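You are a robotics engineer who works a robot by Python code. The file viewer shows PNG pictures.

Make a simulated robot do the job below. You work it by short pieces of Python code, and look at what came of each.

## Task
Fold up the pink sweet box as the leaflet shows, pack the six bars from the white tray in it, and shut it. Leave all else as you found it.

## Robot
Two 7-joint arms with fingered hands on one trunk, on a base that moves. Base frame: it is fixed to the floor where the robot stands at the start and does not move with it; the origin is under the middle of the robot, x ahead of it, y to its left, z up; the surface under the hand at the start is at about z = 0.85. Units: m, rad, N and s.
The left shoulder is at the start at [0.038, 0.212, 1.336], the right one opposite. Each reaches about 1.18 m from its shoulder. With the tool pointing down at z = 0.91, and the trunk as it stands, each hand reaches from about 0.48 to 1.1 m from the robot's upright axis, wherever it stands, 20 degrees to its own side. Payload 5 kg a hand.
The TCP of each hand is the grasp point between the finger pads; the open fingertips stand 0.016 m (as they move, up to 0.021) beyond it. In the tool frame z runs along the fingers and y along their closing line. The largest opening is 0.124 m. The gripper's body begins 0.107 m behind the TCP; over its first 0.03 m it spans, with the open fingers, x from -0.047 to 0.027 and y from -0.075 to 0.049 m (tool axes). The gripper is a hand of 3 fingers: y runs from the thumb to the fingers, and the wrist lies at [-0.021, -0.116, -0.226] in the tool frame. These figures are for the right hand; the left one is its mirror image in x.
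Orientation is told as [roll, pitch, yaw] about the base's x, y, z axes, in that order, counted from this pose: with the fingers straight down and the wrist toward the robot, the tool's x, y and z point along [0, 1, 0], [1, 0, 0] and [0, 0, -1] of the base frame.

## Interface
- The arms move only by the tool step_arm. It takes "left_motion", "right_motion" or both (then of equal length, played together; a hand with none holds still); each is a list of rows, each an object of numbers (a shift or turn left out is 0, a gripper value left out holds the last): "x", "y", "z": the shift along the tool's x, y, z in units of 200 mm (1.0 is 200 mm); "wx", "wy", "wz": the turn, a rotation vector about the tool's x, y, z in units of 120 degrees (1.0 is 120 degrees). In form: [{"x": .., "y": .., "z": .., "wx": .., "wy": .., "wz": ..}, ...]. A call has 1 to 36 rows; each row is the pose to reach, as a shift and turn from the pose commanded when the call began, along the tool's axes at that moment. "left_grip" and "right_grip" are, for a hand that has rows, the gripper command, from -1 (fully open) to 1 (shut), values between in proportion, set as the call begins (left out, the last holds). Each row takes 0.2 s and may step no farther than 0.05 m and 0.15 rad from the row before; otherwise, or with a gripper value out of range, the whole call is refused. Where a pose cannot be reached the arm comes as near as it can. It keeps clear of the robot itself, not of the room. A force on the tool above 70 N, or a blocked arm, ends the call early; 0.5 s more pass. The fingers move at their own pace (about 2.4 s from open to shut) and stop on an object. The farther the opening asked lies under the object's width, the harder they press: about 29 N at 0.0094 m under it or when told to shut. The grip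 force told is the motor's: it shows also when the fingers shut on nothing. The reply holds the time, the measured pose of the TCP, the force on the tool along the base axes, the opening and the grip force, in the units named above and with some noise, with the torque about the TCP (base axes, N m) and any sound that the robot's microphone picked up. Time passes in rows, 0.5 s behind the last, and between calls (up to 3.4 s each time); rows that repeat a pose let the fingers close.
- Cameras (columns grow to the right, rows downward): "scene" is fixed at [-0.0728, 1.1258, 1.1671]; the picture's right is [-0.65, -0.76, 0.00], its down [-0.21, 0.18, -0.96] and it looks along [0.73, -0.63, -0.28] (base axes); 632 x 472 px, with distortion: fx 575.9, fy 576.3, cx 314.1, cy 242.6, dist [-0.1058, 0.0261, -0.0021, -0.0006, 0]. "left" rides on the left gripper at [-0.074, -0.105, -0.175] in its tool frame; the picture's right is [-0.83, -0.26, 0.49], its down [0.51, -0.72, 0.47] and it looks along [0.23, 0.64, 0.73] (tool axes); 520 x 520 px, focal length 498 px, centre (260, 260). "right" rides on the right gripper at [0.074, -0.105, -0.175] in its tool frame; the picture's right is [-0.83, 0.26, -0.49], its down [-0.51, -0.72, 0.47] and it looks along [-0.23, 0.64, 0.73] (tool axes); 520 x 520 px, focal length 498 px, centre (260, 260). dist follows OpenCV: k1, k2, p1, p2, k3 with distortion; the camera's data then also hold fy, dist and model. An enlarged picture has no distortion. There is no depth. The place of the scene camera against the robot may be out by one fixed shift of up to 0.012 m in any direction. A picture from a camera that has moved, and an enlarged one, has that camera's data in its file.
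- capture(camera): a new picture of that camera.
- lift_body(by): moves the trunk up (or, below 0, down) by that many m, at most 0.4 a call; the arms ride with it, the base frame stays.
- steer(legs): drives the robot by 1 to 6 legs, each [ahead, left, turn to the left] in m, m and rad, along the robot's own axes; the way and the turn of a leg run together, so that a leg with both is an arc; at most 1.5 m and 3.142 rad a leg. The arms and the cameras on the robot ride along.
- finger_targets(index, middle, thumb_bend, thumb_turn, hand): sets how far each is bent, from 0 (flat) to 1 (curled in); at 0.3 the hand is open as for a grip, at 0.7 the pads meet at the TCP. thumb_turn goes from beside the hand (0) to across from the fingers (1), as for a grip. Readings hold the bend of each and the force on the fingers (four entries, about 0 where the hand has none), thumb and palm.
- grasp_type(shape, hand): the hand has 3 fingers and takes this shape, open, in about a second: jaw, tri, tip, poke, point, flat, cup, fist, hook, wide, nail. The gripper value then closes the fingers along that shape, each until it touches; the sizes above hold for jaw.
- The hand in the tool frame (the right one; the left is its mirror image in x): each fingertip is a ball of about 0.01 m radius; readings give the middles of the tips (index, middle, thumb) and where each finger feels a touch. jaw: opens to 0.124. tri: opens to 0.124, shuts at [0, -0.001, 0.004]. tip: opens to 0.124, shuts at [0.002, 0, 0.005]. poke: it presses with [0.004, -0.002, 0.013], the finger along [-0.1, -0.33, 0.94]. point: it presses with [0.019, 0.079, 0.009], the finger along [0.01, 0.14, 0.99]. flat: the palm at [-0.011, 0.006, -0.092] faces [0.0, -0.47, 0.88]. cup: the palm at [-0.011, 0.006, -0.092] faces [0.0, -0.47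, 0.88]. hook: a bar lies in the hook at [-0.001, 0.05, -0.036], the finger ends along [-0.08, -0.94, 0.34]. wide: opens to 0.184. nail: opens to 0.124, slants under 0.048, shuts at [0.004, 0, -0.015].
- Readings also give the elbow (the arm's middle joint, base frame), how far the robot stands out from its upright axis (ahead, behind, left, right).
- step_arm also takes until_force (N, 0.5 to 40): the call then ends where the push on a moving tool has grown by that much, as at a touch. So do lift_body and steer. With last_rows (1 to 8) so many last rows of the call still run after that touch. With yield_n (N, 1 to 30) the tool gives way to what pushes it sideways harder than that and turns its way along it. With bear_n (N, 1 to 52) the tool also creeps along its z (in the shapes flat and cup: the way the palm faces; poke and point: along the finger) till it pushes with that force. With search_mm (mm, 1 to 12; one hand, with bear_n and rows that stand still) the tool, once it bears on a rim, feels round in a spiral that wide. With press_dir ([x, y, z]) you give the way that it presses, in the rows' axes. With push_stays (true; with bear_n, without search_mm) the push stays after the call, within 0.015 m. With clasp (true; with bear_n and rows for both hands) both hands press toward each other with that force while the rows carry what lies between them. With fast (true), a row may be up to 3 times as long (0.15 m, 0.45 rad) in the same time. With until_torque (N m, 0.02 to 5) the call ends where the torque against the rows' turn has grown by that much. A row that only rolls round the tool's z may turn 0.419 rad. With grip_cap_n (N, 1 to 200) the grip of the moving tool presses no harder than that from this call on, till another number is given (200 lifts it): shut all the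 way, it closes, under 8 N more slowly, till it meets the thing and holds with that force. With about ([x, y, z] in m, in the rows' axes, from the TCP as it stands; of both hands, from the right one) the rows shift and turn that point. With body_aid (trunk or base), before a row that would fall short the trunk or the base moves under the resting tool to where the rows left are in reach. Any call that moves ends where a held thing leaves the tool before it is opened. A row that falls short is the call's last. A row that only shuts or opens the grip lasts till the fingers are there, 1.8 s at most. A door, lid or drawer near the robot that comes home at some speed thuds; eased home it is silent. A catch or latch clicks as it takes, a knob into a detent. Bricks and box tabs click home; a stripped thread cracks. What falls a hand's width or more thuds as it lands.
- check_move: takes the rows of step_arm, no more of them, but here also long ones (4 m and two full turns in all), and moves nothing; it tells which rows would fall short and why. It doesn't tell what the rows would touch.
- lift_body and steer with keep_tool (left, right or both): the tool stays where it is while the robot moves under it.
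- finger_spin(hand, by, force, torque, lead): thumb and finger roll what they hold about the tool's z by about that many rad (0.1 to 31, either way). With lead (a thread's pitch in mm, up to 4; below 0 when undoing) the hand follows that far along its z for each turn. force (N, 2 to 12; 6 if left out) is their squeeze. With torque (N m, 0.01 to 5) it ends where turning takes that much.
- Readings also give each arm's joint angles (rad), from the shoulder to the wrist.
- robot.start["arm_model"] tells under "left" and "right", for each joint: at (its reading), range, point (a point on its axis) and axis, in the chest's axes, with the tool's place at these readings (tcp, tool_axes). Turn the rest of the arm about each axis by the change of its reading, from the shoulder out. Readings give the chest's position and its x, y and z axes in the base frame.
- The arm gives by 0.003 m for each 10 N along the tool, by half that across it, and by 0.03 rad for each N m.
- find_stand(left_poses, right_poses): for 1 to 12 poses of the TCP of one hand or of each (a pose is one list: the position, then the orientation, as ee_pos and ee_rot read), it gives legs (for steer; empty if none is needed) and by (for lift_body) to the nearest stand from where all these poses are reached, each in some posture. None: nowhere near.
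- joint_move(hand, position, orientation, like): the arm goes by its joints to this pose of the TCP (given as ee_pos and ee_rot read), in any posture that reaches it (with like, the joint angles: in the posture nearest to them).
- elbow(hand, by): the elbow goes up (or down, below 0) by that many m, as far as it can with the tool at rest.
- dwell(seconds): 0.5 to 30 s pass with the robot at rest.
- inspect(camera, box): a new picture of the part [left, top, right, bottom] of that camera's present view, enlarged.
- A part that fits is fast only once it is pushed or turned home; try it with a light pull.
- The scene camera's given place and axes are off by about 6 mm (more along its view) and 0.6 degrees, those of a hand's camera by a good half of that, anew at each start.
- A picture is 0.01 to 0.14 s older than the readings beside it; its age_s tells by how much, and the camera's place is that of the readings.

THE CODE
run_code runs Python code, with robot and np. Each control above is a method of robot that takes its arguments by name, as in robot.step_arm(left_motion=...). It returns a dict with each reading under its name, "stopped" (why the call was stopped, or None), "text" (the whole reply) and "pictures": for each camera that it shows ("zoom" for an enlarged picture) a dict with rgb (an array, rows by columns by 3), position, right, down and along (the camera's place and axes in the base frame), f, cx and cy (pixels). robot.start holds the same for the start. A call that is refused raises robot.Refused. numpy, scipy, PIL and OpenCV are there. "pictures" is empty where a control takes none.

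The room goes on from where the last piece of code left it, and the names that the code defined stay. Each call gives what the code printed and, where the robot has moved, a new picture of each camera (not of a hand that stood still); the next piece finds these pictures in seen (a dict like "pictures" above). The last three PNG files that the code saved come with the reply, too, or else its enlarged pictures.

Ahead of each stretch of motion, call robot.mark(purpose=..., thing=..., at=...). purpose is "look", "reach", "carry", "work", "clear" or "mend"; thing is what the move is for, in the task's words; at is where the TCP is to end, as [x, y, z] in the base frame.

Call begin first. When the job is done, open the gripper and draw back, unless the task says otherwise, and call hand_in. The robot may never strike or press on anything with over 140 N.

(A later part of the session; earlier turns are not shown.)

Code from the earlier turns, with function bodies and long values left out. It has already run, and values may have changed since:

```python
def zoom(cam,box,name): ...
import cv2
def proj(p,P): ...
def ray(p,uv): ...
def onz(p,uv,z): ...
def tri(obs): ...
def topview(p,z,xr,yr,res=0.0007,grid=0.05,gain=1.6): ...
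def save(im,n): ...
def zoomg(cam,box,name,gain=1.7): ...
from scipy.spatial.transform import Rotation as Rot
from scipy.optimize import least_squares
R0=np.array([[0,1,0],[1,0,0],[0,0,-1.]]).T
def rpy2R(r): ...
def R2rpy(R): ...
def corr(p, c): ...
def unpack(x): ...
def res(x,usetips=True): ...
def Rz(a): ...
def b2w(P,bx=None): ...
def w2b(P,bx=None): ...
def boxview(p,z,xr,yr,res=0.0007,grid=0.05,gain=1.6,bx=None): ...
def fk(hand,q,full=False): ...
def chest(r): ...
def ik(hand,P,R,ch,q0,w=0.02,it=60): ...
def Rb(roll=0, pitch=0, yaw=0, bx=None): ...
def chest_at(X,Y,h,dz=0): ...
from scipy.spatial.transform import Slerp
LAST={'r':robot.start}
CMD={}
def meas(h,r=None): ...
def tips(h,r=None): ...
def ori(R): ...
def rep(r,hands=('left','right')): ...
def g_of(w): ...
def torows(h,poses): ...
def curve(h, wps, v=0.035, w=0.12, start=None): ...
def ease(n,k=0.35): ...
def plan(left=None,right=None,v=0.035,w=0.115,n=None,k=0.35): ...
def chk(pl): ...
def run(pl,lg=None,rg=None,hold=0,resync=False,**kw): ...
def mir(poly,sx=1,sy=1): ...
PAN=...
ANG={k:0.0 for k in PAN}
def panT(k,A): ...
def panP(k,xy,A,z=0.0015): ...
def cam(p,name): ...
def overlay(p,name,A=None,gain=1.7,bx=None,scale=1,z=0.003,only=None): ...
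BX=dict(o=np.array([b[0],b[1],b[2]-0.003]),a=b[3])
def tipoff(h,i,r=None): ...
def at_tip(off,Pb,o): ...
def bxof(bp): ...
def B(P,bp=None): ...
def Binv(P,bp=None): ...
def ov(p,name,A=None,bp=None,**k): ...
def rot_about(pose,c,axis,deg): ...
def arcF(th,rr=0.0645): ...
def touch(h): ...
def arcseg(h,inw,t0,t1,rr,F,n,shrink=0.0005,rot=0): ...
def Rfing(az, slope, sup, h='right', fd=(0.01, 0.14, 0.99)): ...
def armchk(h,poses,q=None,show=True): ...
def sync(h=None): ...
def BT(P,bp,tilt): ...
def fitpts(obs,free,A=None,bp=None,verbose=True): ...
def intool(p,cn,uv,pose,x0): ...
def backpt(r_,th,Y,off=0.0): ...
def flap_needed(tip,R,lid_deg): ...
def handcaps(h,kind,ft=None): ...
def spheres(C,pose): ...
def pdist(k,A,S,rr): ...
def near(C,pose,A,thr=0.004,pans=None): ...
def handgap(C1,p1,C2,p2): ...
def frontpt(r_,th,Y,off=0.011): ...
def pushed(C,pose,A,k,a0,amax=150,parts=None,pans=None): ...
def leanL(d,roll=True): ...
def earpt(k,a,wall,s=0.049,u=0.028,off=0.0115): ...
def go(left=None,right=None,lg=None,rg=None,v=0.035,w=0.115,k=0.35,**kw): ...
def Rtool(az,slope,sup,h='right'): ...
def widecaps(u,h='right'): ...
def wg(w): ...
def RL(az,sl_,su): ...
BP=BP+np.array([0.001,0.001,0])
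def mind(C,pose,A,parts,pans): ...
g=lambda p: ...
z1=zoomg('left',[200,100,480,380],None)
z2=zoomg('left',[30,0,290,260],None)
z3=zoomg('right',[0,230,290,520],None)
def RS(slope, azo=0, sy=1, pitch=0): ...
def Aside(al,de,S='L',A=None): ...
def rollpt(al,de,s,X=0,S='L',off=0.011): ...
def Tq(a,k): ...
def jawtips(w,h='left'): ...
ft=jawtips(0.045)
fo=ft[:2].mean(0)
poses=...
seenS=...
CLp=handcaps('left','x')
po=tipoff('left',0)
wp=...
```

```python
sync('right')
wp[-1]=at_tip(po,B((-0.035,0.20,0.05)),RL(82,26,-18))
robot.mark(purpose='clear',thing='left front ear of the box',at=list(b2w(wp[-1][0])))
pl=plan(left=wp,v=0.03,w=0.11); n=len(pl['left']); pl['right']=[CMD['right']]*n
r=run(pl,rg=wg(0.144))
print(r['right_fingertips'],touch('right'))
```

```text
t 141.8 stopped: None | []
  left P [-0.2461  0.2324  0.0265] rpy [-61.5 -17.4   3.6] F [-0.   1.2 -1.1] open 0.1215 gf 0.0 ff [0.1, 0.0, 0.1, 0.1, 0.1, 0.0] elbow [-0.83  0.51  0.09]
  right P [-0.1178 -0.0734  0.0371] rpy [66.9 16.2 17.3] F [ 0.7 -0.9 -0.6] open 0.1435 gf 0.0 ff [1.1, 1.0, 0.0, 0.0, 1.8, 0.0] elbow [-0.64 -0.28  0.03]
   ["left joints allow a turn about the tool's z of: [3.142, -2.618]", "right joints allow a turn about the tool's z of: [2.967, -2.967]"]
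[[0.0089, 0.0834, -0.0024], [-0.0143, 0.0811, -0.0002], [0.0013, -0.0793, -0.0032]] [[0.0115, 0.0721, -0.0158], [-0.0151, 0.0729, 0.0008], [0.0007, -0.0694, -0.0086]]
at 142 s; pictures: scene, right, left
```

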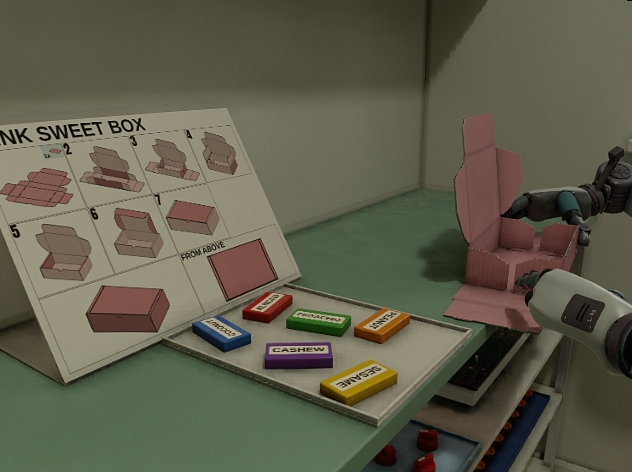

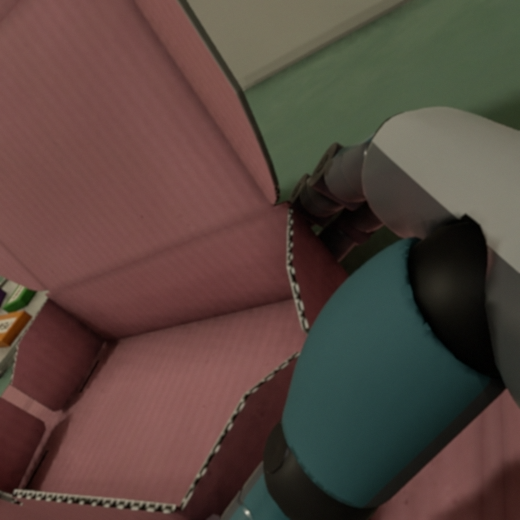

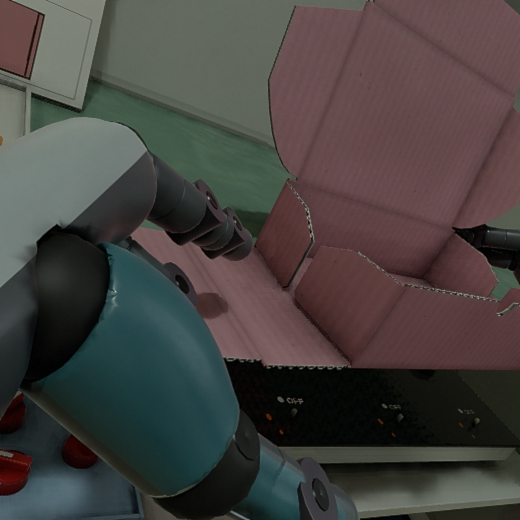

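```python
ANG.update(feL=87,beL=88,front=89,back=88)
z1=zoomg('left',[200,150,440,390],None); z3=zoomg('right',[0,270,250,520],None); z2=zoomg('scene',[430,190,610,350],None)
save(ov(z1,'left',gain=1.6),'a.png'); save(ov(z3,'right',gain=1.6),'b.png'); save(ov(z2,'scene',gain=1.6),'c.png')
```

```text
at 142 s; pictures: a.png, b.png, c.png
```

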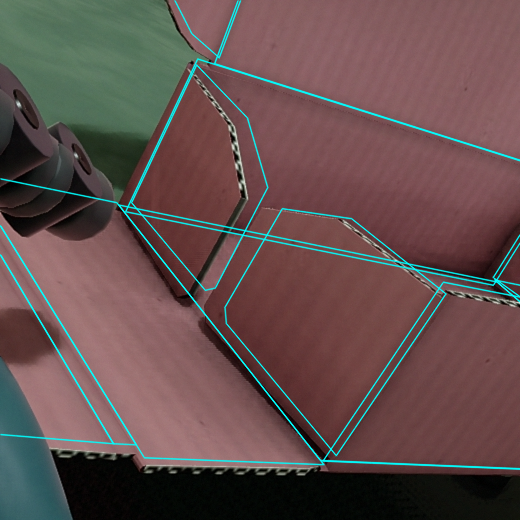

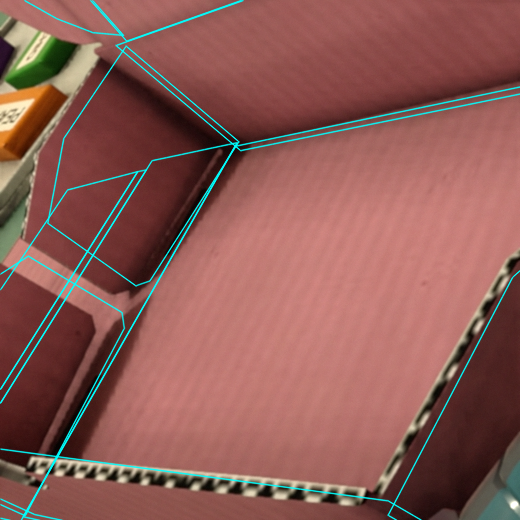

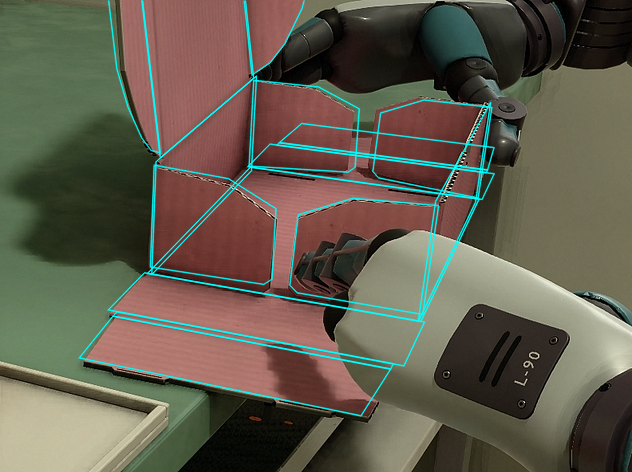

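```python
obs=[(z2,'scene','innerL',(0.0634,0.246),0.003,(86,362)),(z2,'scene','innerL',(-0.0634,0.246),0.003,(370,416)),(z2,'scene','sideL',(0.0707,0.179),0.003,(113,313)),
(z1,'left','sideL',(-0.0707,0.179),0.003,(141,465)),(z1,'left','stripL',(-0.066,0.179),0.003,(135,454)),(z1,'left','sideL',(-0.0707,0.116),0.003,(324,465)),
(z1,'left','beL',(0.1145,0.177),0.0015,(244,197)),(z1,'left','beL',(0.1275,0.152),0.0015,(233,124)),(z1,'left','beL',(0.13,0.1125),0.0015,(193,68)),
(z1,'left','feL',(-0.1145,0.177),0.0015,(262,208)),(z1,'left','feL',(-0.1275,0.152),0.0015,(342,220)),(z1,'left','feL',(-0.13,0.1125),0.0015,(441,292)),
(z2,'scene','beL',(0.1145,0.177),0.0015,(274,217)),(z2,'scene','feL',(-0.1145,0.177),0.0015,(298,217)),(z2,'scene','beR',(0.1145,-0.177),0.0015,(355,110)),(z2,'scene','feR',(-0.1145,-0.177),0.0015,(377,113)),
(z3,'right','beL',(0.1275,0.152),0.0015,(35,155)),(z3,'right','feR',(-0.13,-0.1125),0.0015,(379,492))]
A2,b2=fitpts(obs,['x','y','a','front','back','feL','beL'])
save(ov(z1,'left',A2,b2,gain=1.6),'a.png'); save(ov(z3,'right',A2,b2,gain=1.6),'b.png'); save(ov(z2,'scene',A2,b2,gain=1.6),'c.png')
```

```text
fit {'x': -127.5, 'y': 30.4, 'a': 6.0, 'front': 89.3, 'back': 90.3, 'feL': 83.2, 'beL': 82.7} res mm [-0.5  0.   0.1  1.2 -0.9  0.1  0.9  0.2  0.3 -0.4 -0.1  1.1  0.2 -1.  -0.5 -0.7 -1.1 -0.8  0.9  0.1 -0.7 -0.3  0.3  1.   1.6  1.2  0.3  1.6  0.9  1.6 -0.9
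 -0.   4.6 -0.6  2.1  0.9]
at 142 s; pictures: a.png, b.png, c.png
```

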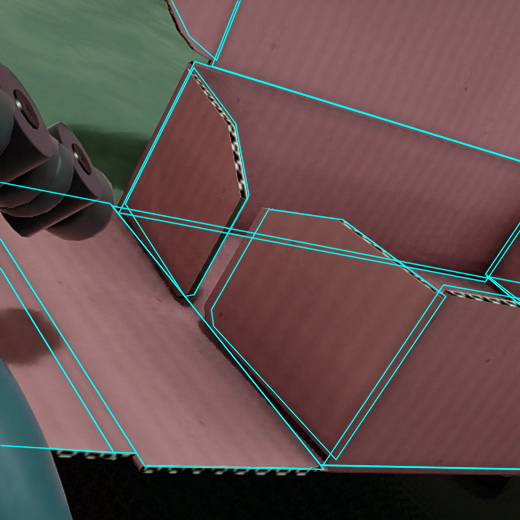

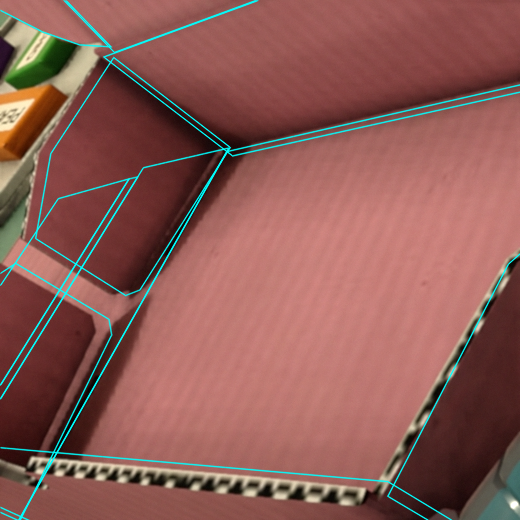

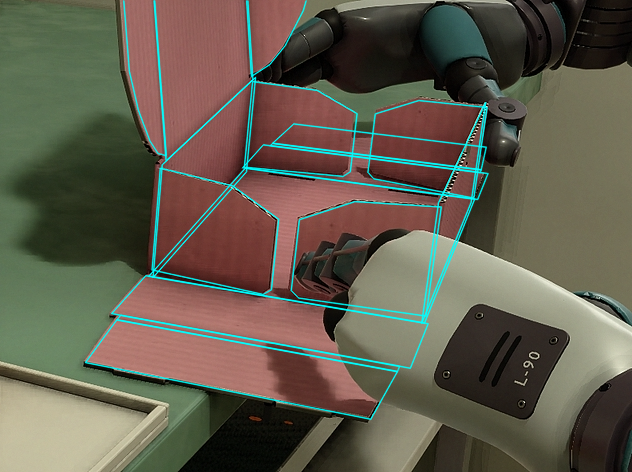

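```python
BP=b2.copy(); ya=BP[2]; ANG.update(front=89,back=89.5,feL=83,beL=83)
za=zoomg('scene',[340,290,600,472],None); zb=robot.capture(camera='left')['pictures']['left']
def drawl(p,cn,lines,gain=2.0):
    q=cam(p,cn); im=np.ascontiguousarray(np.clip(p['rgb'].astype(float)*gain,0,255).astype(np.uint8))
    for a,b_,c in lines:
        L=b2w(np.linspace(a,b_,30)); L=L[(L-q['position'])@q['along']>0.05]
        if len(L)>1: cv2.polylines(im,[np.round(proj(q,L)).astype(np.int32)],False,c,1,cv2.LINE_AA)
    return im
ln=[((-0.15,-0.5,z),(-0.15,0.7,z),c) for z,c in((0,(255,255,0)),(-0.1,(0,255,255)),(-0.2,(255,0,255)),(-0.3,(0,255,0)))]
save(drawl(za,'scene',ln),'a.png'); save(drawl(zb,'left',ln),'b.png')
```

```text
at 142 s; pictures: a.png, b.png
```

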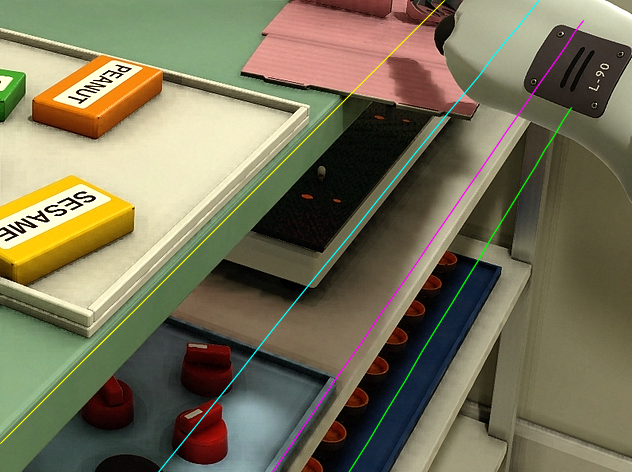

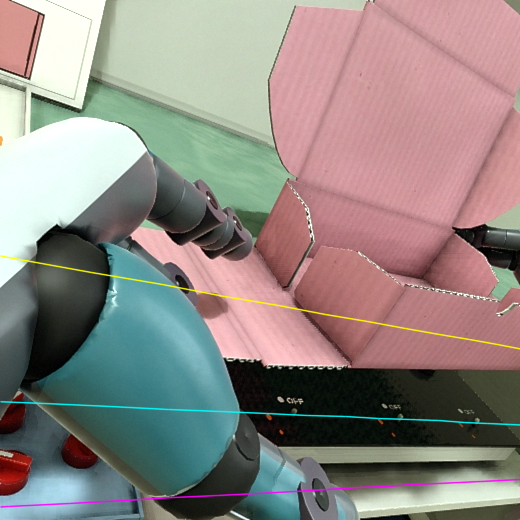

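```python
W0=0.045
ft=jawtips(W0); fo=ft[:2].mean(0); CJ=handcaps('left','x',ft=ft)
Rc=CMD['left'][1]; Rg=RS(12,18)
mid=lambda a,b_,u: Slerp([0,1],Rot.from_matrix([a,b_]))(u).as_matrix()
wp=[at_tip(fo,B((-0.075,0.255,0.05)),mid(Rc,Rg,0.4)),at_tip(fo,B((-0.07,0.283,0.005)),mid(Rc,Rg,0.8)),at_tip(fo,B((-0.048,0.272,-0.024)),Rg),at_tip(fo,B((-0.035,0.231,-0.022)),Rg)]
pl=plan(left=wp,v=0.035,w=0.125); n=len(pl['left']); print(n)
for i,p in enumerate(pl['left']):
    pp=(w2b(p[0]),p[1]); w_=max(W0,0.124-0.052*0.2*(i-1))
    print(i,np.round(Binv(w2b(p[0]+p[1]@fo)),3),near(handcaps('left','x',ft=jawtips(min(w_,0.124))),pp,ANG,0.014))
chk(pl)
```

```text
12
0 [-0.068  0.213  0.033] []
1 [-0.071  0.225  0.039] []
2 [-0.073  0.238  0.044] []
3 [-0.074  0.25   0.048] []
4 [-0.075  0.26   0.05 ] []
5 [-0.075  0.271  0.041] []
6 [-0.073  0.279  0.025] []
7 [-0.071  0.283  0.008] []
8 [-0.063  0.281 -0.009] []
9 [-0.051  0.274 -0.023] []
10 [-0.041  0.259 -0.024] []
11 [-0.035  0.231 -0.022] ['index-innerL 1', 'middle-innerL 6']
CHECK every row is in reach
left fingertips at the last pose, as now bent (base frame): [[0.261, 0.472, 0.868], [0.224, 0.556, 0.805], [0.243, 0.494, 0.734]]
at 142 s; pictures: scene
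```

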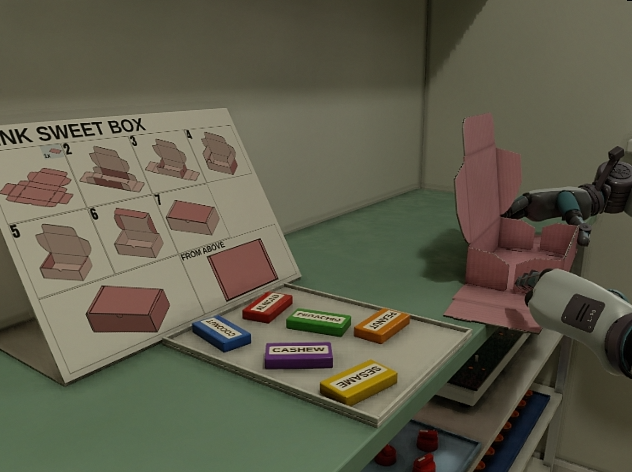

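```python
wp[-2]=at_tip(fo,B((-0.048,0.272,-0.026)),Rg); wp[-1]=at_tip(fo,B((-0.035,0.233,-0.025)),Rg)
pl=plan(left=wp,v=0.035,w=0.12); n=len(pl['left']); pl['right']=[CMD['right']]*n
robot.mark(purpose='reach',thing='left side wall of the box',at=list(b2w(wp[-1][0])))
r=run(pl,lg=W0,rg=0.0,grip_cap_n=10)
print(r['left_shape'],r['left_fingertips'],Binv(tips('left')),touch('left'),touch('right'))
```

```text
t 144.8 stopped: None | []
  left P [-0.1968  0.2739 -0.0551] rpy [-63.4 -62.  -25.3] F [-0.1  0.2 -0.6] open 0.0459 gf 0.1 ff [0.0, 0.4, 0.0, 0.0, 0.0, 0.0] elbow [-0.68  0.4   0.01]
  right P [-0.1181 -0.0733  0.0373] rpy [66.9 16.2 17.6] F [-0.4 -0.4  0.1] open 0.1406 gf 9.7 ff [5.8, 4.6, 0.0, 0.0, 10.2, 0.0] elbow [-0.64 -0.28  0.03]
   ["left joints allow a turn about the tool's z of: [1.396, -2.269]", "right joints allow a turn about the tool's z of: [2.967, -2.967]"]
jaw [[-0.0078, 0.0332, 0.0053], [0.0148, 0.032, 0.0057], [-0.0001, -0.034, 0.0035]] [[-0.0474  0.2354 -0.0237]
 [-0.0259  0.2423 -0.025 ]
 [-0.0451  0.2529 -0.089 ]] [None, [0.0133, 0.061, -0.0089], None] [[0.01, 0.0703, -0.013], [-0.0148, 0.0706, 0.0004], [0.001, -0.0675, -0.0035]]
at 145 s; pictures: scene, left
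```

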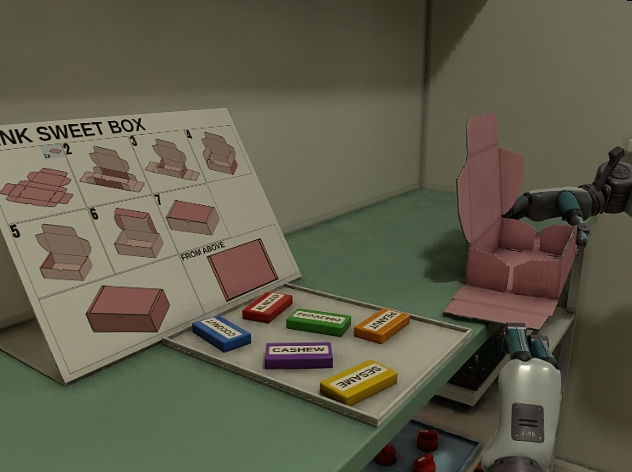

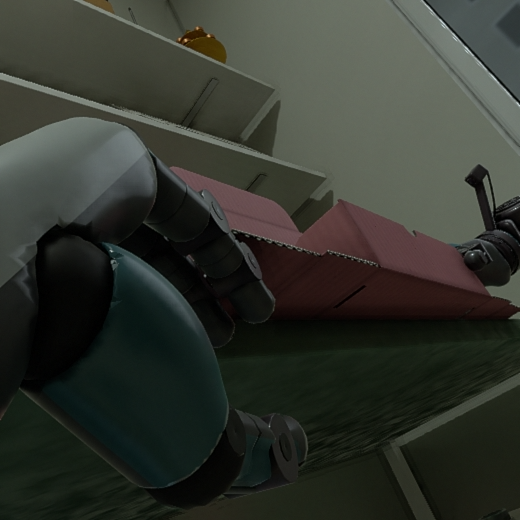

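```python
z1=zoomg('left',[120,140,340,360],'a.png',gain=3.0); z4=zoomg('left',[170,360,330,520],'b.png',gain=3.0); z2=zoomg('scene',[430,250,600,380],'c.png',gain=1.8)
print(r['left_bend'])
```

```text
[0.56, 0.56, 0.55, 1.0]
at 145 s; pictures: a.png, b.png, c.png
```

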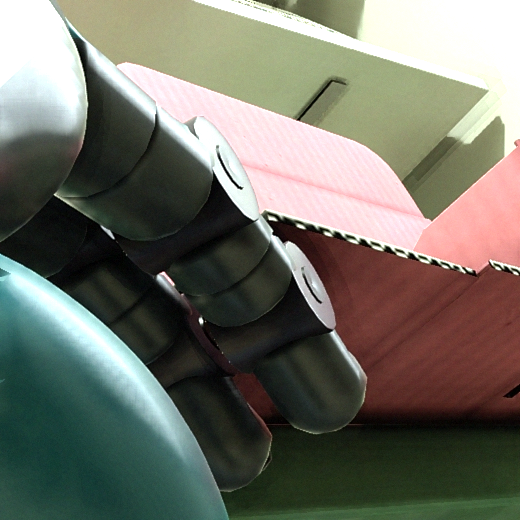

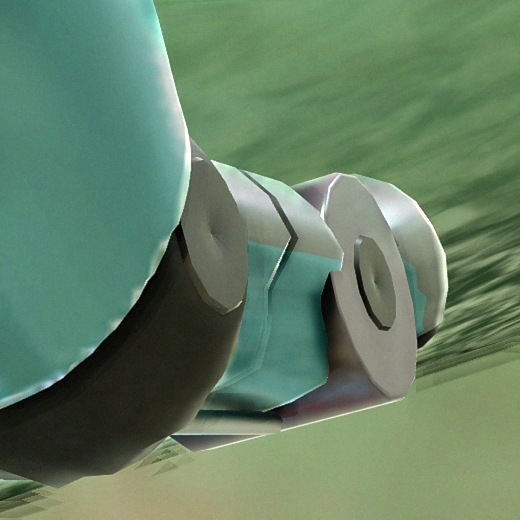

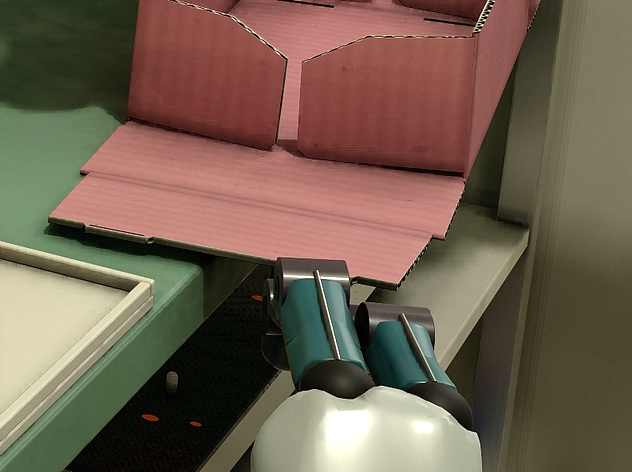

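```python
P_,R_=meas('left')
def ontoolx(p,uv,x,cn='left'):
    o,d=ray(cam(p,cn),uv); o=R_.T@(o-P_); d=R_.T@d; return o+d*(x-o[0])/d[0]
for x in(-0.017,-0.019,-0.021):
    print(x,'PIP',np.round(ontoolx(z1,(230,167),x),4),'DIP',np.round(ontoolx(z1,(313,288),x),4))
print('tip',np.round(ontoolx(z1,(320,388),-0.0078),4))
for x in(-0.011,-0.014): print(x,'thIP',np.round(ontoolx(z4,(375,282),x),4),'thMCP',np.round(ontoolx(z4,(213,235),x-0.004),4))
# PIP tops from the scene camera
for uv,x in(((312,270),0.0148),((398,316),-0.0078)): print(np.round(ontoolx(z2,uv,x,'scene'),4))
for uv,x in(((335,385),0.0148),((432,408),-0.0078)): print('mcp',np.round(ontoolx(z2,uv,x,'scene'),4))
q=cam(z2,'scene'); print(np.round(proj(q,P_+np.array([[0.0148,0.061,-0.009],[0.0148,0.07,-0.04],[0.0148,0.05,-0.08],[-0.0078,0.07,-0.04]])@R_.T)))
```

```text
-0.017 PIP [-0.017   0.0642 -0.0265] DIP [-0.017   0.0466 -0.003 ]
-0.019 PIP [-0.019   0.0583 -0.0316] DIP [-0.019   0.0413 -0.009 ]
-0.021 PIP [-0.021   0.0524 -0.0368] DIP [-0.021   0.0361 -0.0149]
tip [-0.0078  0.032   0.0075]
-0.011 thIP [-0.011  -0.0451 -0.0172] thMCP [-0.015  -0.0513 -0.058 ]
-0.014 thIP [-0.014  -0.048  -0.0246] thMCP [-0.018  -0.054  -0.0639]
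[ 0.0148  0.0693 -0.0429]
[-0.0078  0.0628 -0.0752]
mcp [ 0.0148  0.0449 -0.1021]
mcp [-0.0078  0.0485 -0.1334]
[[297. 273.]
 [311. 266.]
 [325. 352.]
 [380. 272.]]
at 145 s; pictures: none, as the robot has not moved
```

```python
def jawcaps(h,ft=None):
    s=np.array([1,1,1.]) if h=='right' else np.array([-1,1,1.])
    ft=np.array(LAST['r'][h+'_fingertips'] if ft is None else ft); C=handcaps('right','x',ft=ft*s); f=ft*s
    def fing(t,dip,pip,mcp):
        d=t[1]-0.0325
        P=[t,(t[0],dip[0]+0.85*d,dip[1]-0.15*max(d,0)),(t[0],pip[0]+0.5*d,pip[1]-0.25*max(d,0)),(t[0],)+mcp]
        return [(P[0],P[1],0.0095),(P[1],P[2],0.0105),(P[2],P[3],0.012)]
    C['index']=fing(f[0],(0.041,-0.009),(0.057,-0.033),(0.043,-0.09)); C['middle']=fing(f[1],(0.046,-0.005),(0.064,-0.027),(0.048,-0.08))
    return {k:[(np.array(a)*s,np.array(b_)*s,r_) for a,b_,r_ in v] for k,v in C.items()}
for S,sy in(('L',1),('R',-1)):
    k='inner'+S; PAN[k]=PAN[k][:3]+([(-0.066,sy*0.186),(-0.0634,sy*0.246),(-0.05,sy*0.246),(-0.048,sy*0.249),(-0.025,sy*0.249),(-0.023,sy*0.246),(0.023,sy*0.246),(0.025,sy*0.249),(0.048,sy*0.249),(0.05,sy*0.246),(0.0634,sy*0.246),(0.066,sy*0.186)],)
CJ=jawcaps('left'); ft=np.array(LAST['r']['left_fingertips']); fo=ft[:2].mean(0); ec=np.array([0.0133,0.061,-0.009])
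print('contact now',Binv(w2b(P_+R_@ec)),near(CJ,(w2b(P_),R_),ANG,0.006))
def tangent(C,fo,al,de,s,X,R,S='L'):
    A=Aside(al,de,S); off=0.03
    for _ in range(6):
        p=at_tip(fo,B(rollpt(al,de,s,X,S,off)),R); off-=mind(C,p,A,['index','middle'],['inner'+S])
    return at_tip(fo,B(rollpt(al,de,s,X,S,off)),R),off
def edgep(al,de,X,R,bias,S='L'):
    return at_tip(ec*([1,1,1] if S=='L' else[-1,1,1]),B(rollpt(al,de,0.063-bias,X,S,off=0.0015)),R)
key=[];st=[]
for al,de,X,sl,az,bias in[(6,7,-0.027,12,18,0.002),(14,18,-0.027,13,16,0.004),(21,28,-0.027,15,14,0.004)]:
    key.append(edgep(al,de,X,RS(sl,az),bias)); st.append((al,de))
for al,de,s,X,sl,az in[(33,43,0.031,-0.034,22,10),(50,56,0.031,-0.027,33,6),(68,68,0.032,-0.013,43,3),(82,80,0.034,-0.002,50,0),(90,92,0.036,0.002,54,0)]:
    p,off=tangent(CJ,fo,al,de,s,X,RS(sl,az)); key.append(p); st.append((al,de))
for p,(al,de) in zip(key,st):
    T=Binv(w2b(b2w(p[0])+ft@p[1].T)); print(al,de,'tips',np.round(T[:2].mean(0),3),'th',np.round(T[2],3),near(CJ,p,Aside(al,de),0.012))
```

```text
contact now [-0.0298  0.2497  0.0064] ['index-innerL -2', 'middle-innerL -4']
6 7 tips [-0.034  0.234 -0.009] th [-0.042  0.248 -0.074] ['index-innerL 1', 'middle-innerL -2']
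14 18 tips [-0.034  0.224  0.019] th [-0.042  0.24  -0.046] ['index-innerL 1', 'middle-innerL -2']
21 28 tips [-0.035  0.212  0.04 ] th [-0.043  0.229 -0.023] ['index-innerL 2', 'middle-innerL -1']
33 43 tips [-0.034  0.193  0.068] th [-0.042  0.219  0.007] ['index-innerL -0', 'middle-innerL 4']
50 56 tips [-0.027  0.161  0.09 ] th [-0.035  0.198  0.035] ['index-innerL -0', 'middle-innerL 2']
68 68 tips [-0.013  0.123  0.097] th [-0.019  0.17   0.05 ] ['index-innerL -0', 'middle-innerL 0']
82 80 tips [-0.002  0.092  0.091] th [-0.006  0.145  0.05 ] ['index-innerL 1', 'middle-innerL 0', 'thumb-sideL 10']
90 92 tips [0.002 0.075 0.08 ] th [-0.002  0.13   0.042] ['index-innerL 1', 'middle-innerL 0', 'thumb-feL -2', 'thumb-beL 0', 'thumb-sideL 2']
at 145 s; pictures: none, as the robot has not moved
```

```python
robot.mark(purpose='work',thing='left side wall of the box',at=list(b2w(key[-1][0])))
r=go(left=key[:5],v=0.022,w=0.1,k=0.2)
print(Binv(tips('left')),touch('left'),touch('right'),r['right_force'],r['right_finger forces'])
ps=robot.inspect(camera='scene',box=[410,150,630,360])['pictures']['zoom']; save(ov(ps,'scene',Aside(50,56),gain=1.6),'a.png')
```

```text
t 147.4 stopped: None | []
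  left P [-0.1775  0.2099  0.0648] rpy [-55.1 -17.4 -68.9] F [-0.6  1.2 -1.2] open 0.0462 gf 0.0 ff [0.0, 1.3, 0.0, 0.1, 0.0, 0.1] elbow [-0.65  0.47  0.04]
   ["left joints allow a turn about the tool's z of: [2.094, -3.665]"]
[[-0.0365  0.1604  0.0898]
 [-0.0141  0.1631  0.0885]
 [-0.033   0.1992  0.0344]] [None, [0.0138, 0.0571, -0.0003], None] [[0.0103, 0.0719, -0.0144], [-0.0146, 0.0715, 0.0009], [0.0014, -0.0692, -0.0054]] [-0.7, -0.1, 3.1] [6.2, 4.0, 0.1, 0.1, 10.9, 0.0]
at 147 s; pictures: scene, left, a.png
```

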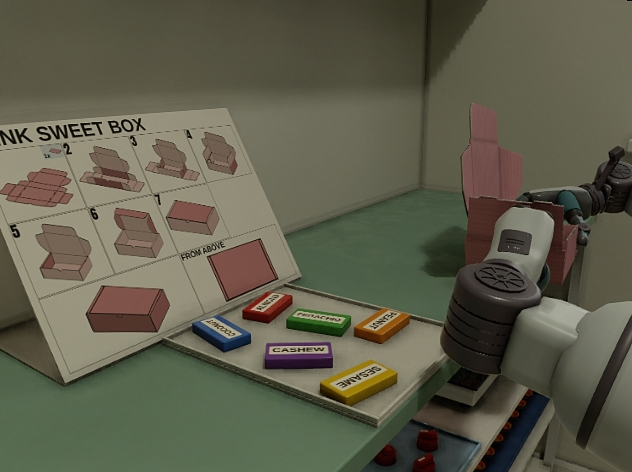

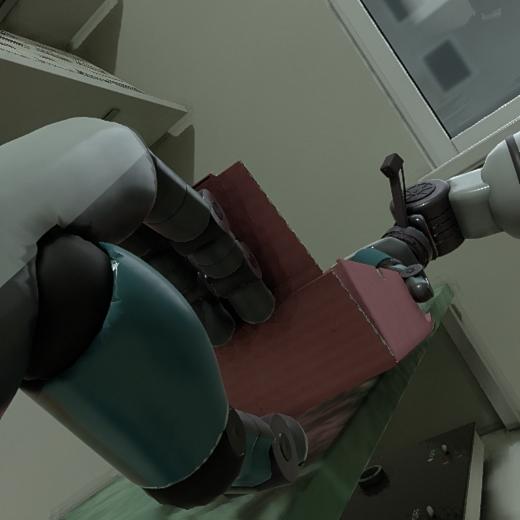

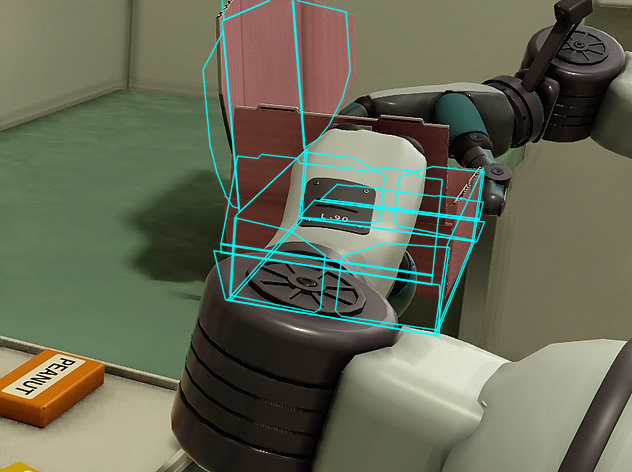

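```python
z1=zoomg('left',[190,140,470,420],'a.png',gain=2.2); z3=zoomg('right',[0,0,520,520],'b.png',gain=1.6); save(np.clip(ps['rgb']*1.6,0,255).astype(np.uint8),'c.png')
```

```text
at 147 s; pictures: a.png, b.png, c.png
```

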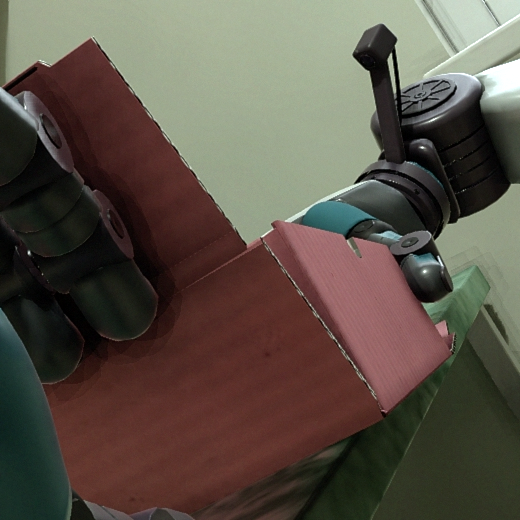

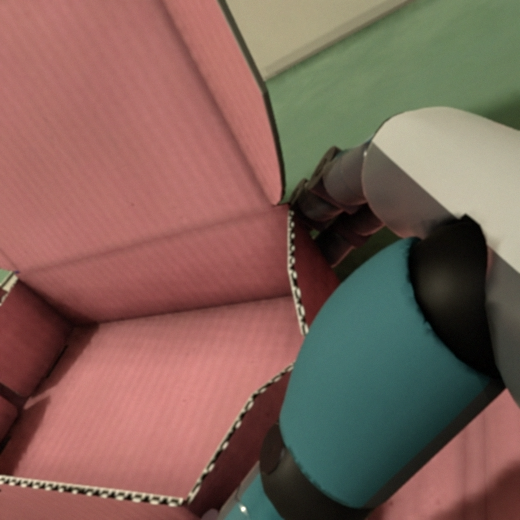

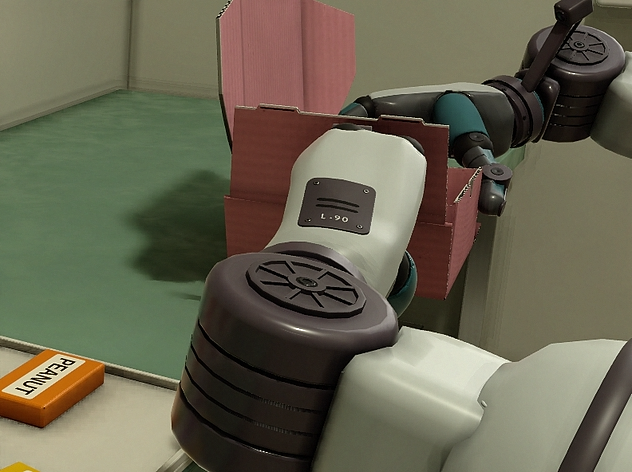

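```python
def BT2(P,bp,A):
    c=np.array([0,-0.116,0]); Q=(np.asarray(P)-c)@Rot.from_euler('xy',[A.get('roll',0),A.get('pitch',0)],degrees=True).as_matrix().T+c+[0,0,A.get('dz',0)/1000]
    return B(Q,bp)
def fit2(obs,free,A=None,bp=None):
    A=dict(A or ANG); bp=np.array(BP if bp is None else bp,float)
    def st_(x):
        A2=dict(A); b2=bp.copy()
        for n,v in zip(free,x):
            if n in('x','y','a'): b2['xya'.index(n)]=v*(0.001 if n!='a' else 1)
            else: A2[n]=v
        return A2,b2
    def rs(x):
        A2,b2=st_(x); o=[]
        for p,cn,k,xy,z,uv in obs:
            q=cam(p,cn); W=b2w(BT2(panP(k,xy,A2,z)[0],b2,A2)); d=(W-q['position'])@q['along']
            o+=list((proj(q,W)-uv)*d/q['f']*1000)
        return np.array(o)
    x0=[bp['xya'.index(n)]*(1000 if n!='a' else 1) if n in('x','y','a') else A.get(n,0) for n in free]
    s=least_squares(rs,x0,loss='soft_l1'); A2,b2=st_(s.x)
    print('fit',{n:round(float(v),1) for n,v in zip(free,s.x)},'res mm',np.round(s.fun,1)); return A2,b2
def ov2(p,name,A=None,bp=None,gain=1.7,z=0.0015,only=None):
    A=A or ANG; bp=BP if bp is None else bp; q=cam(p,name); im=np.ascontiguousarray(np.clip(p['rgb'].astype(float)*gain,0,255).astype(np.uint8))
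    for k in(only or PAN):
        W=b2w(BT2(panP(k,PAN[k][3],A,z),bp,A))
        for a,b_ in zip(W,np.roll(W,-1,0)):
            L=np.linspace(a,b_,12); L=L[(L-q['position'])@q['along']>0.03]
            if len(L)>1:
                uv=proj(q,L)
                if np.abs(uv).max()<1e4: cv2.polylines(im,[np.round(uv*16).astype(np.int32)],False,(0,255,255),1,cv2.LINE_AA,4)
    return im
obs=[(z1,'left','innerL',(-0.0634,0.246),0.0,(93,38)),(z1,'left','sideL',(-0.0707,0.179),0.0,(260,238)),(z1,'left','stripL',(-0.066,0.179),0.0,(246,247)),(z1,'left','sideL',(-0.0707,0.116),0.0,(383,417)),
(z1,'left','front',(-0.1325,0.1128),0.0,(282,220)),(z1,'left','front',(-0.069,-0.1128),0.0,(452,354)),(z1,'left','innerL',(-0.066,0.186),0.0,(232,228)),
(ps,'scene','innerL',(-0.0634,0.246),0.0,(449,126)),(ps,'scene','innerL',(0.0634,0.246),0.0,(236,108)),(ps,'scene','sideL',(0.0707,0.179),0.0,(224,197)),(ps,'scene','sideL',(-0.0707,0.179),0.0,(453,225)),(ps,'scene','sideL',(-0.0707,0.116),0.0,(446,299)),(ps,'scene','front',(-0.1325,-0.1128),0.0015,(479,168)),
(z3,'right','back',(0.1325,0.1128),0.003,(18,275)),(z3,'right','back',(0.1325,-0.1128),0.0015,(291,208)),(z3,'right','front',(-0.1325,-0.1128),0.0015,(187,503))]
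A2,b2=fit2(obs,['x','y','a','roll','pitch','sideL','stripL','innerL','front','back'],dict(Aside(50,40),roll=7))
save(ov2(z1,'left',A2,b2,2.2),'a.png'); save(ov2(ps,'scene',A2,b2),'b.png')
```

```text
fit {'x': -128.6, 'y': 38.8, 'a': 6.8, 'roll': 6.9, 'pitch': -0.0, 'sideL': 60.9, 'stripL': -27.7, 'innerL': 40.9, 'front': 89.4, 'back': 90.6} res mm [ 0.5 -0.9 -0.1 -0.7 -0.1 -0.2  0.9 -0.4 -1.1 -2.   0.1  0.2 -0.6  0.3  0.2  0.8 -0.2 -0.4 -0.4 -0.4 -0.5  0.4 -0.5  2.2  2.4 -0.2  0.8  1.5 -0.1 -0.6  0.6
 -0.7]
at 147 s; pictures: a.png, b.png
```

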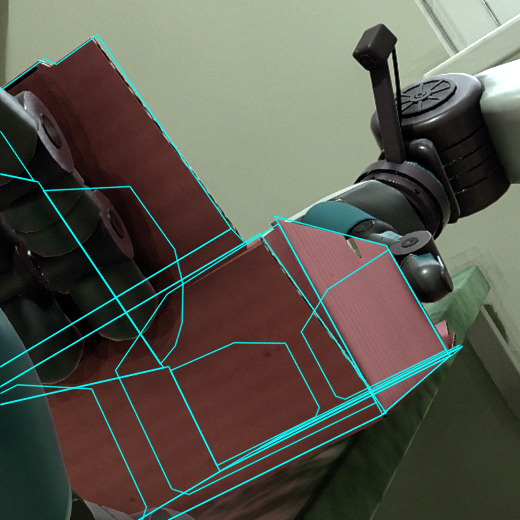

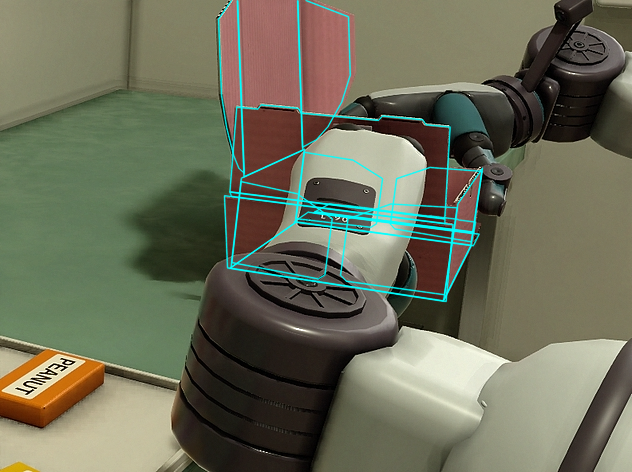

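```python
BP=b2.copy(); ya=BP[2]
exb=B((1,0,0))-B((0,0,0)); eyb=B((0,1,0))-B((0,0,0))
Pr,Rr=CMD['right']; Pm,Rm=meas('right')
tc=np.array(touch('right')); cW=Pm+Rm@((tc[0]+tc[1])/4+tc[2]/2)
print('contact centre',Binv(w2b(cW)),'cmd-meas',w2b(Pr)-w2b(Pm))
axW=b2w(exb)-b2w(np.zeros(3))
Pn,Rn=rot_about((Pr,Rr),cW,axW,-8); Pn=w2b(Pn)+0.006*eyb+[0,0,-0.0035]
print('R new',Binv(Pn),Binv(w2b(Pr)),near(widecaps(1.0),(Pn,Rn),ANG,0.008,pans=['sideR','innerR','lid','dustR']))
key=[];st=[]
for al,de,s,X,sl,az in[(68,62,0.034,-0.016,43,3),(82,78,0.035,-0.004,50,0),(90,92,0.036,0.002,54,0)]:
    p,off=tangent(CJ,fo,al,de,s,X,RS(sl,az)); key.append(p); st.append((al,de))
pl=plan(left=key[:1],v=0.009,w=0.05,k=0.6); n=len(pl['left']); pr=plan(right=[(Pn,Rn)],n=3)['right']; pl['right']=pr+[pr[-1]]*(n-3); print(n)
r=run(pl)
print(Binv(tips('left')),touch('left'),touch('right'))
ps=robot.inspect(camera='scene',box=[410,150,630,360])['pictures']['zoom']; save(ov2(ps,'scene',Aside(68,62),gain=1.6),'a.png')
z1=zoomg('left',[190,140,470,420],None); save(ov2(z1,'left',Aside(68,62),gain=2.0,only=['front','sideL','innerL']),'b.png')
```

```text
contact centre [-0.0022 -0.119   0.0399] cmd-meas [ 0.0005 -0.0003 -0.0008]
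R new [-0.003  -0.108   0.0329] [-0.003  -0.1136  0.0371] []
4
t 149.1 stopped: None | []
  left P [-0.1661  0.1866  0.0798] rpy [-46.1 -10.2 -75.9] F [ 1.  -0.1  0. ] open 0.0456 gf 0.1 ff [0.7, 0.3, 0.0, 0.0, 0.0, 0.0] elbow [-0.62  0.5   0.06]
  right P [-0.1176 -0.0701  0.0351] rpy [59.6 10.7 12.4] F [ 1.7 -3.5  6.2] open 0.1395 gf 9.3 ff [5.9, 3.9, 0.0, 0.0, 7.8, 0.0] elbow [-0.64 -0.29  0.03]
   ["left joints allow a turn about the tool's z of: [2.269, -2.618]", "right joints allow a turn about the tool's z of: [2.793, -3.142]"]
[[-0.0261  0.1243  0.1005]
 [-0.0036  0.126   0.0993]
 [-0.0208  0.1718  0.0526]] [[-0.013, 0.0321, 0.0158], None, None] [[0.0129, 0.0694, -0.0158], [-0.0148, 0.0708, 0.0017], [0.0019, -0.0681, -0.0048]]
at 149 s; pictures: scene, right, left, a.png, b.png
```

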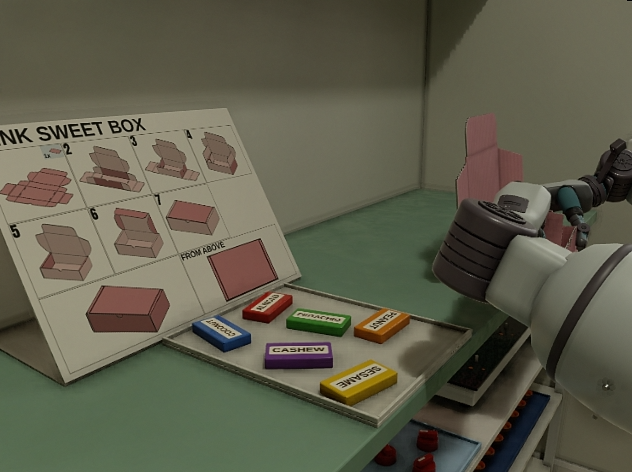

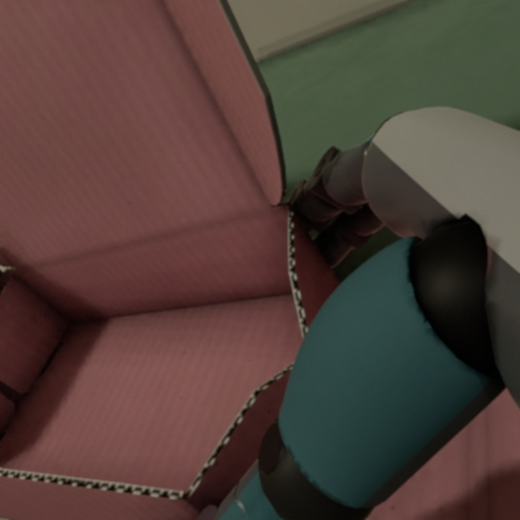

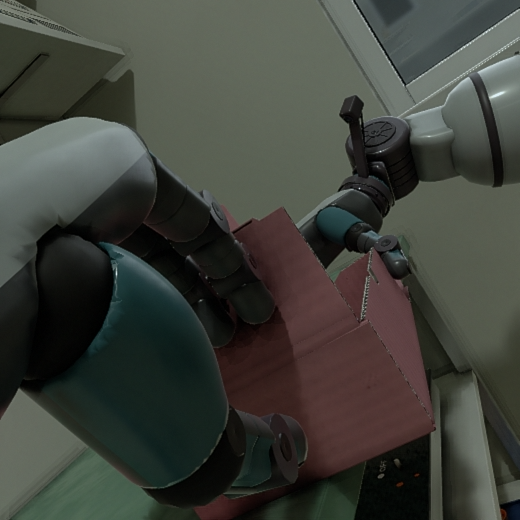

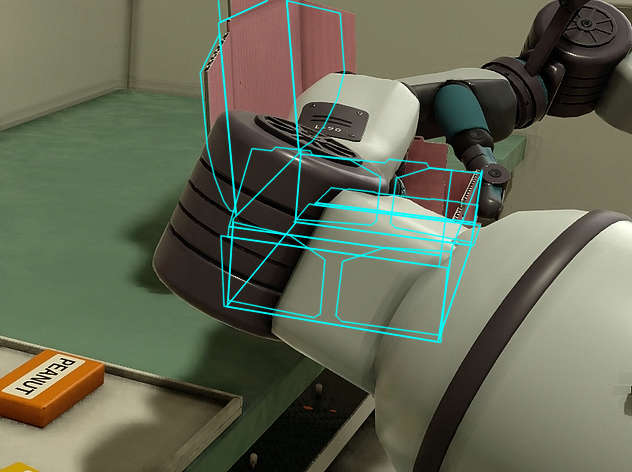

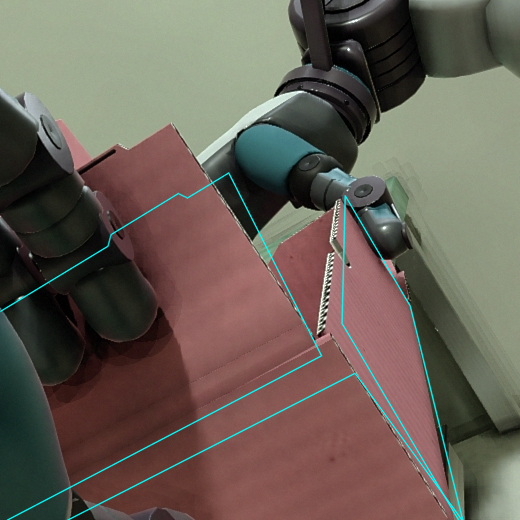

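```python
z1=zoomg('left',[190,190,490,490],'a.png',gain=2.0); z3=zoomg('right',[0,150,370,520],'b.png',gain=1.7)
Pm,Rm=meas('right'); print(Binv(w2b(Pm+np.array(touch('right'))@Rm.T)))
```

```text
[[ 0.0673 -0.1175  0.0542]
 [ 0.0687 -0.116   0.0215]
 [-0.0702 -0.112   0.0391]]
at 149 s; pictures: a.png, b.png
```

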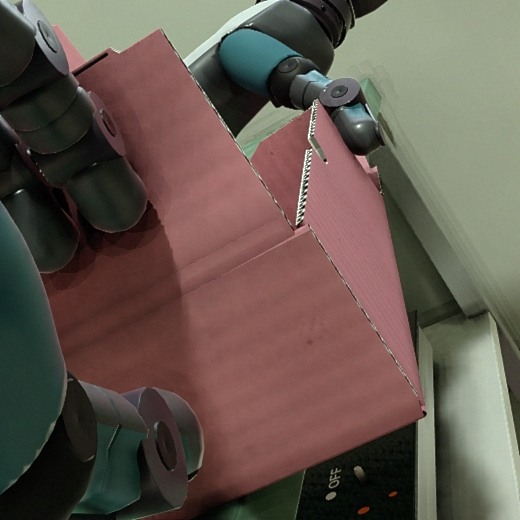

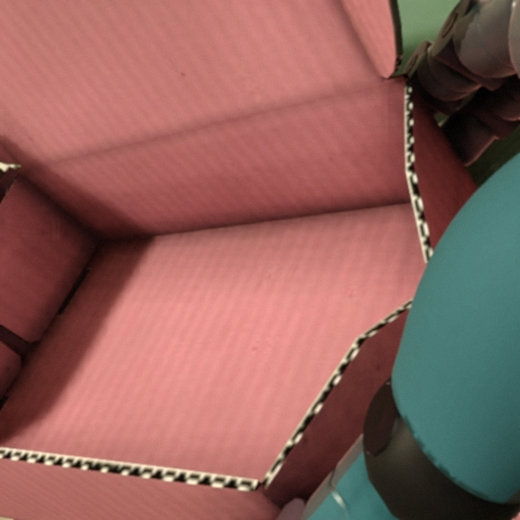

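```python
obs=[(z1,'left','innerL',(-0.0634,0.246),0.0,(162,29)),(z1,'left','sideL',(-0.0707,0.179),0.0,(307,227)),(z1,'left','stripL',(-0.066,0.179),0.0,(295,234)),(z1,'left','sideL',(-0.0707,0.116),0.0,(424,416)),
(z1,'left','front',(-0.1325,-0.1128),0.0,(318,100)),(z1,'left','front',(-0.069,-0.1128),0.0,(381,194)),(z1,'left','innerL',(-0.066,0.186),0.0,(283,214)),
(ps,'scene','innerL',(-0.0634,0.246),0.0,(447,139)),(ps,'scene','front',(-0.1325,-0.1128),0.0015,(478,170)),(ps,'scene','lid',(0.267,-0.1),0.003,(290,2)),
(z3,'right','back',(0.1325,0.1128),0.003,(18,168)),(z3,'right','back',(0.1325,-0.1128),0.0015,(409,85)),(z3,'right','front',(-0.1325,-0.1128),0.0015,(260,485)),(z3,'right','base',(0.0675,0.111),0.003,(98,241))]
A2,b2=fit2(obs[:9]+obs[10:],['x','y','a','roll','sideL','stripL','innerL','front','back'],dict(Aside(80,30),roll=0))
save(ov2(z1,'left',A2,b2,2.0,only=['front','sideL','innerL']),'a.png'); save(ov2(z3,'right',A2,b2),'b.png')
```

```text
fit {'x': -127.3, 'y': 38.1, 'a': 5.7, 'roll': 0.5, 'sideL': 85.9, 'stripL': -13.9, 'innerL': 30.5, 'front': 92.7, 'back': 90.5} res mm [ 0.1 -0.6 -0.3 -0.5 -1.   0.1  0.7 -0.2  0.6 -1.7  3.1  1.2 -1.9 -0.2  0.1  2.7 -0.3 -0.5 -0.5  0.3 -0.7 -2.   0.2 -0.6  2.7  0.5]
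at 149 s; pictures: a.png, b.png
```

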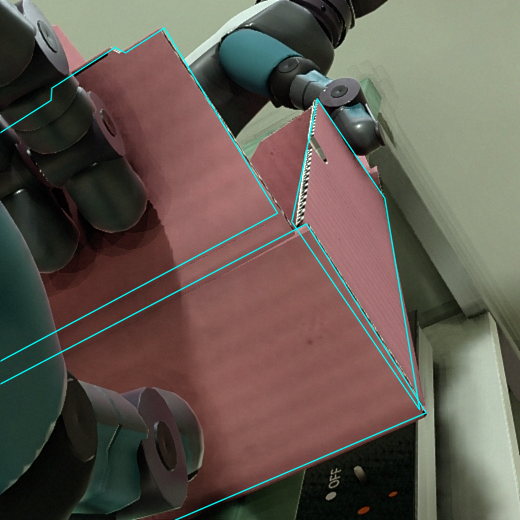

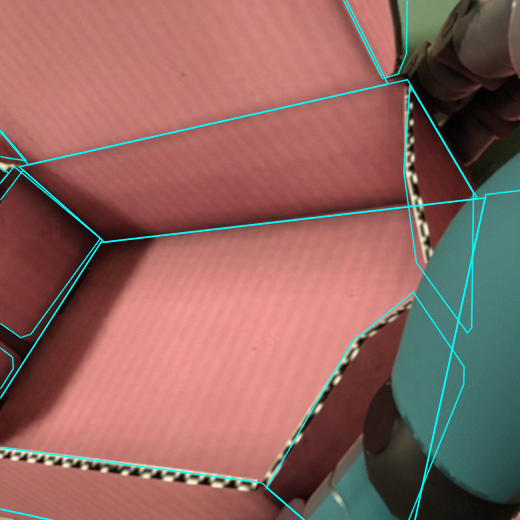

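```python
BP=np.array([-0.1275,0.0381,5.9]); ya=BP[2]
key=[];st=[]
for al,de,s,X,sl,az in[(90,38,0.034,-0.008,46,1),(90,64,0.035,-0.001,50,0),(90,88,0.037,0.002,53,0)]:
    p,off=tangent(CJ,fo,al,de,s,X,RS(sl,az)); key.append(p); st.append((al,de))
for p,(al,de) in zip(key,st):
    T=Binv(w2b(b2w(p[0])+ft@p[1].T)); print(al,de,'tips',np.round(T[:2].mean(0),4),'th',np.round(T[2],4),near(CJ,p,dict(Aside(al,de),feL=90,beL=90),0.012))
r=go(left=key,v=0.014,w=0.1,k=0.3)
print(Binv(tips('left')),touch('left'),touch('right'),r['right_force'])
z1=zoomg('left',[190,190,500,500],None); z3=zoomg('right',[0,150,370,520],None)
save(ov2(z1,'left',Aside(90,88),gain=2.0,only=['front','sideL','innerL']),'a.png'); save(ov2(z3,'right',Aside(90,88),only=['front','back','sideL','innerL']),'b.png')
```

```text
90 38 tips [-0.008   0.1015  0.1047] th [-0.0125  0.1507  0.0599] ['index-innerL 0', 'middle-innerL 0']
90 64 tips [-0.001   0.0858  0.096 ] th [-0.0046  0.1381  0.0547] ['index-innerL 1', 'middle-innerL 0', 'thumb-sideL 10']
90 88 tips [0.002  0.0746 0.0823] th [-0.0016  0.129   0.0438] ['index-innerL 1', 'middle-innerL -0', 'thumb-feL 5', 'thumb-beL 6', 'thumb-sideL 1']
t 150.6 stopped: None | []
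  left P [-0.1392  0.1423  0.0681] rpy [-37.   -4.5 -82.9] F [-1.4  1.5  3.8] open 0.0465 gf 0.0 ff [0.1, 4.4, 0.1, 0.0, 0.0, 0.0] elbow [-0.55  0.5   0.07]
   ["left joints allow a turn about the tool's z of: [2.443, -2.618]"]
[[-0.0099  0.0777  0.0835]
 [ 0.0154  0.0771  0.0842]
 [-0.0009  0.1298  0.0448]] [None, [0.015, 0.0285, 0.015], None] [[0.0134, 0.0701, -0.0161], [-0.0152, 0.0708, 0.0013], [0.0011, -0.0679, -0.0067]] [3.6, -0.8, 5.5]
at 151 s; pictures: scene, left, a.png, b.png
```

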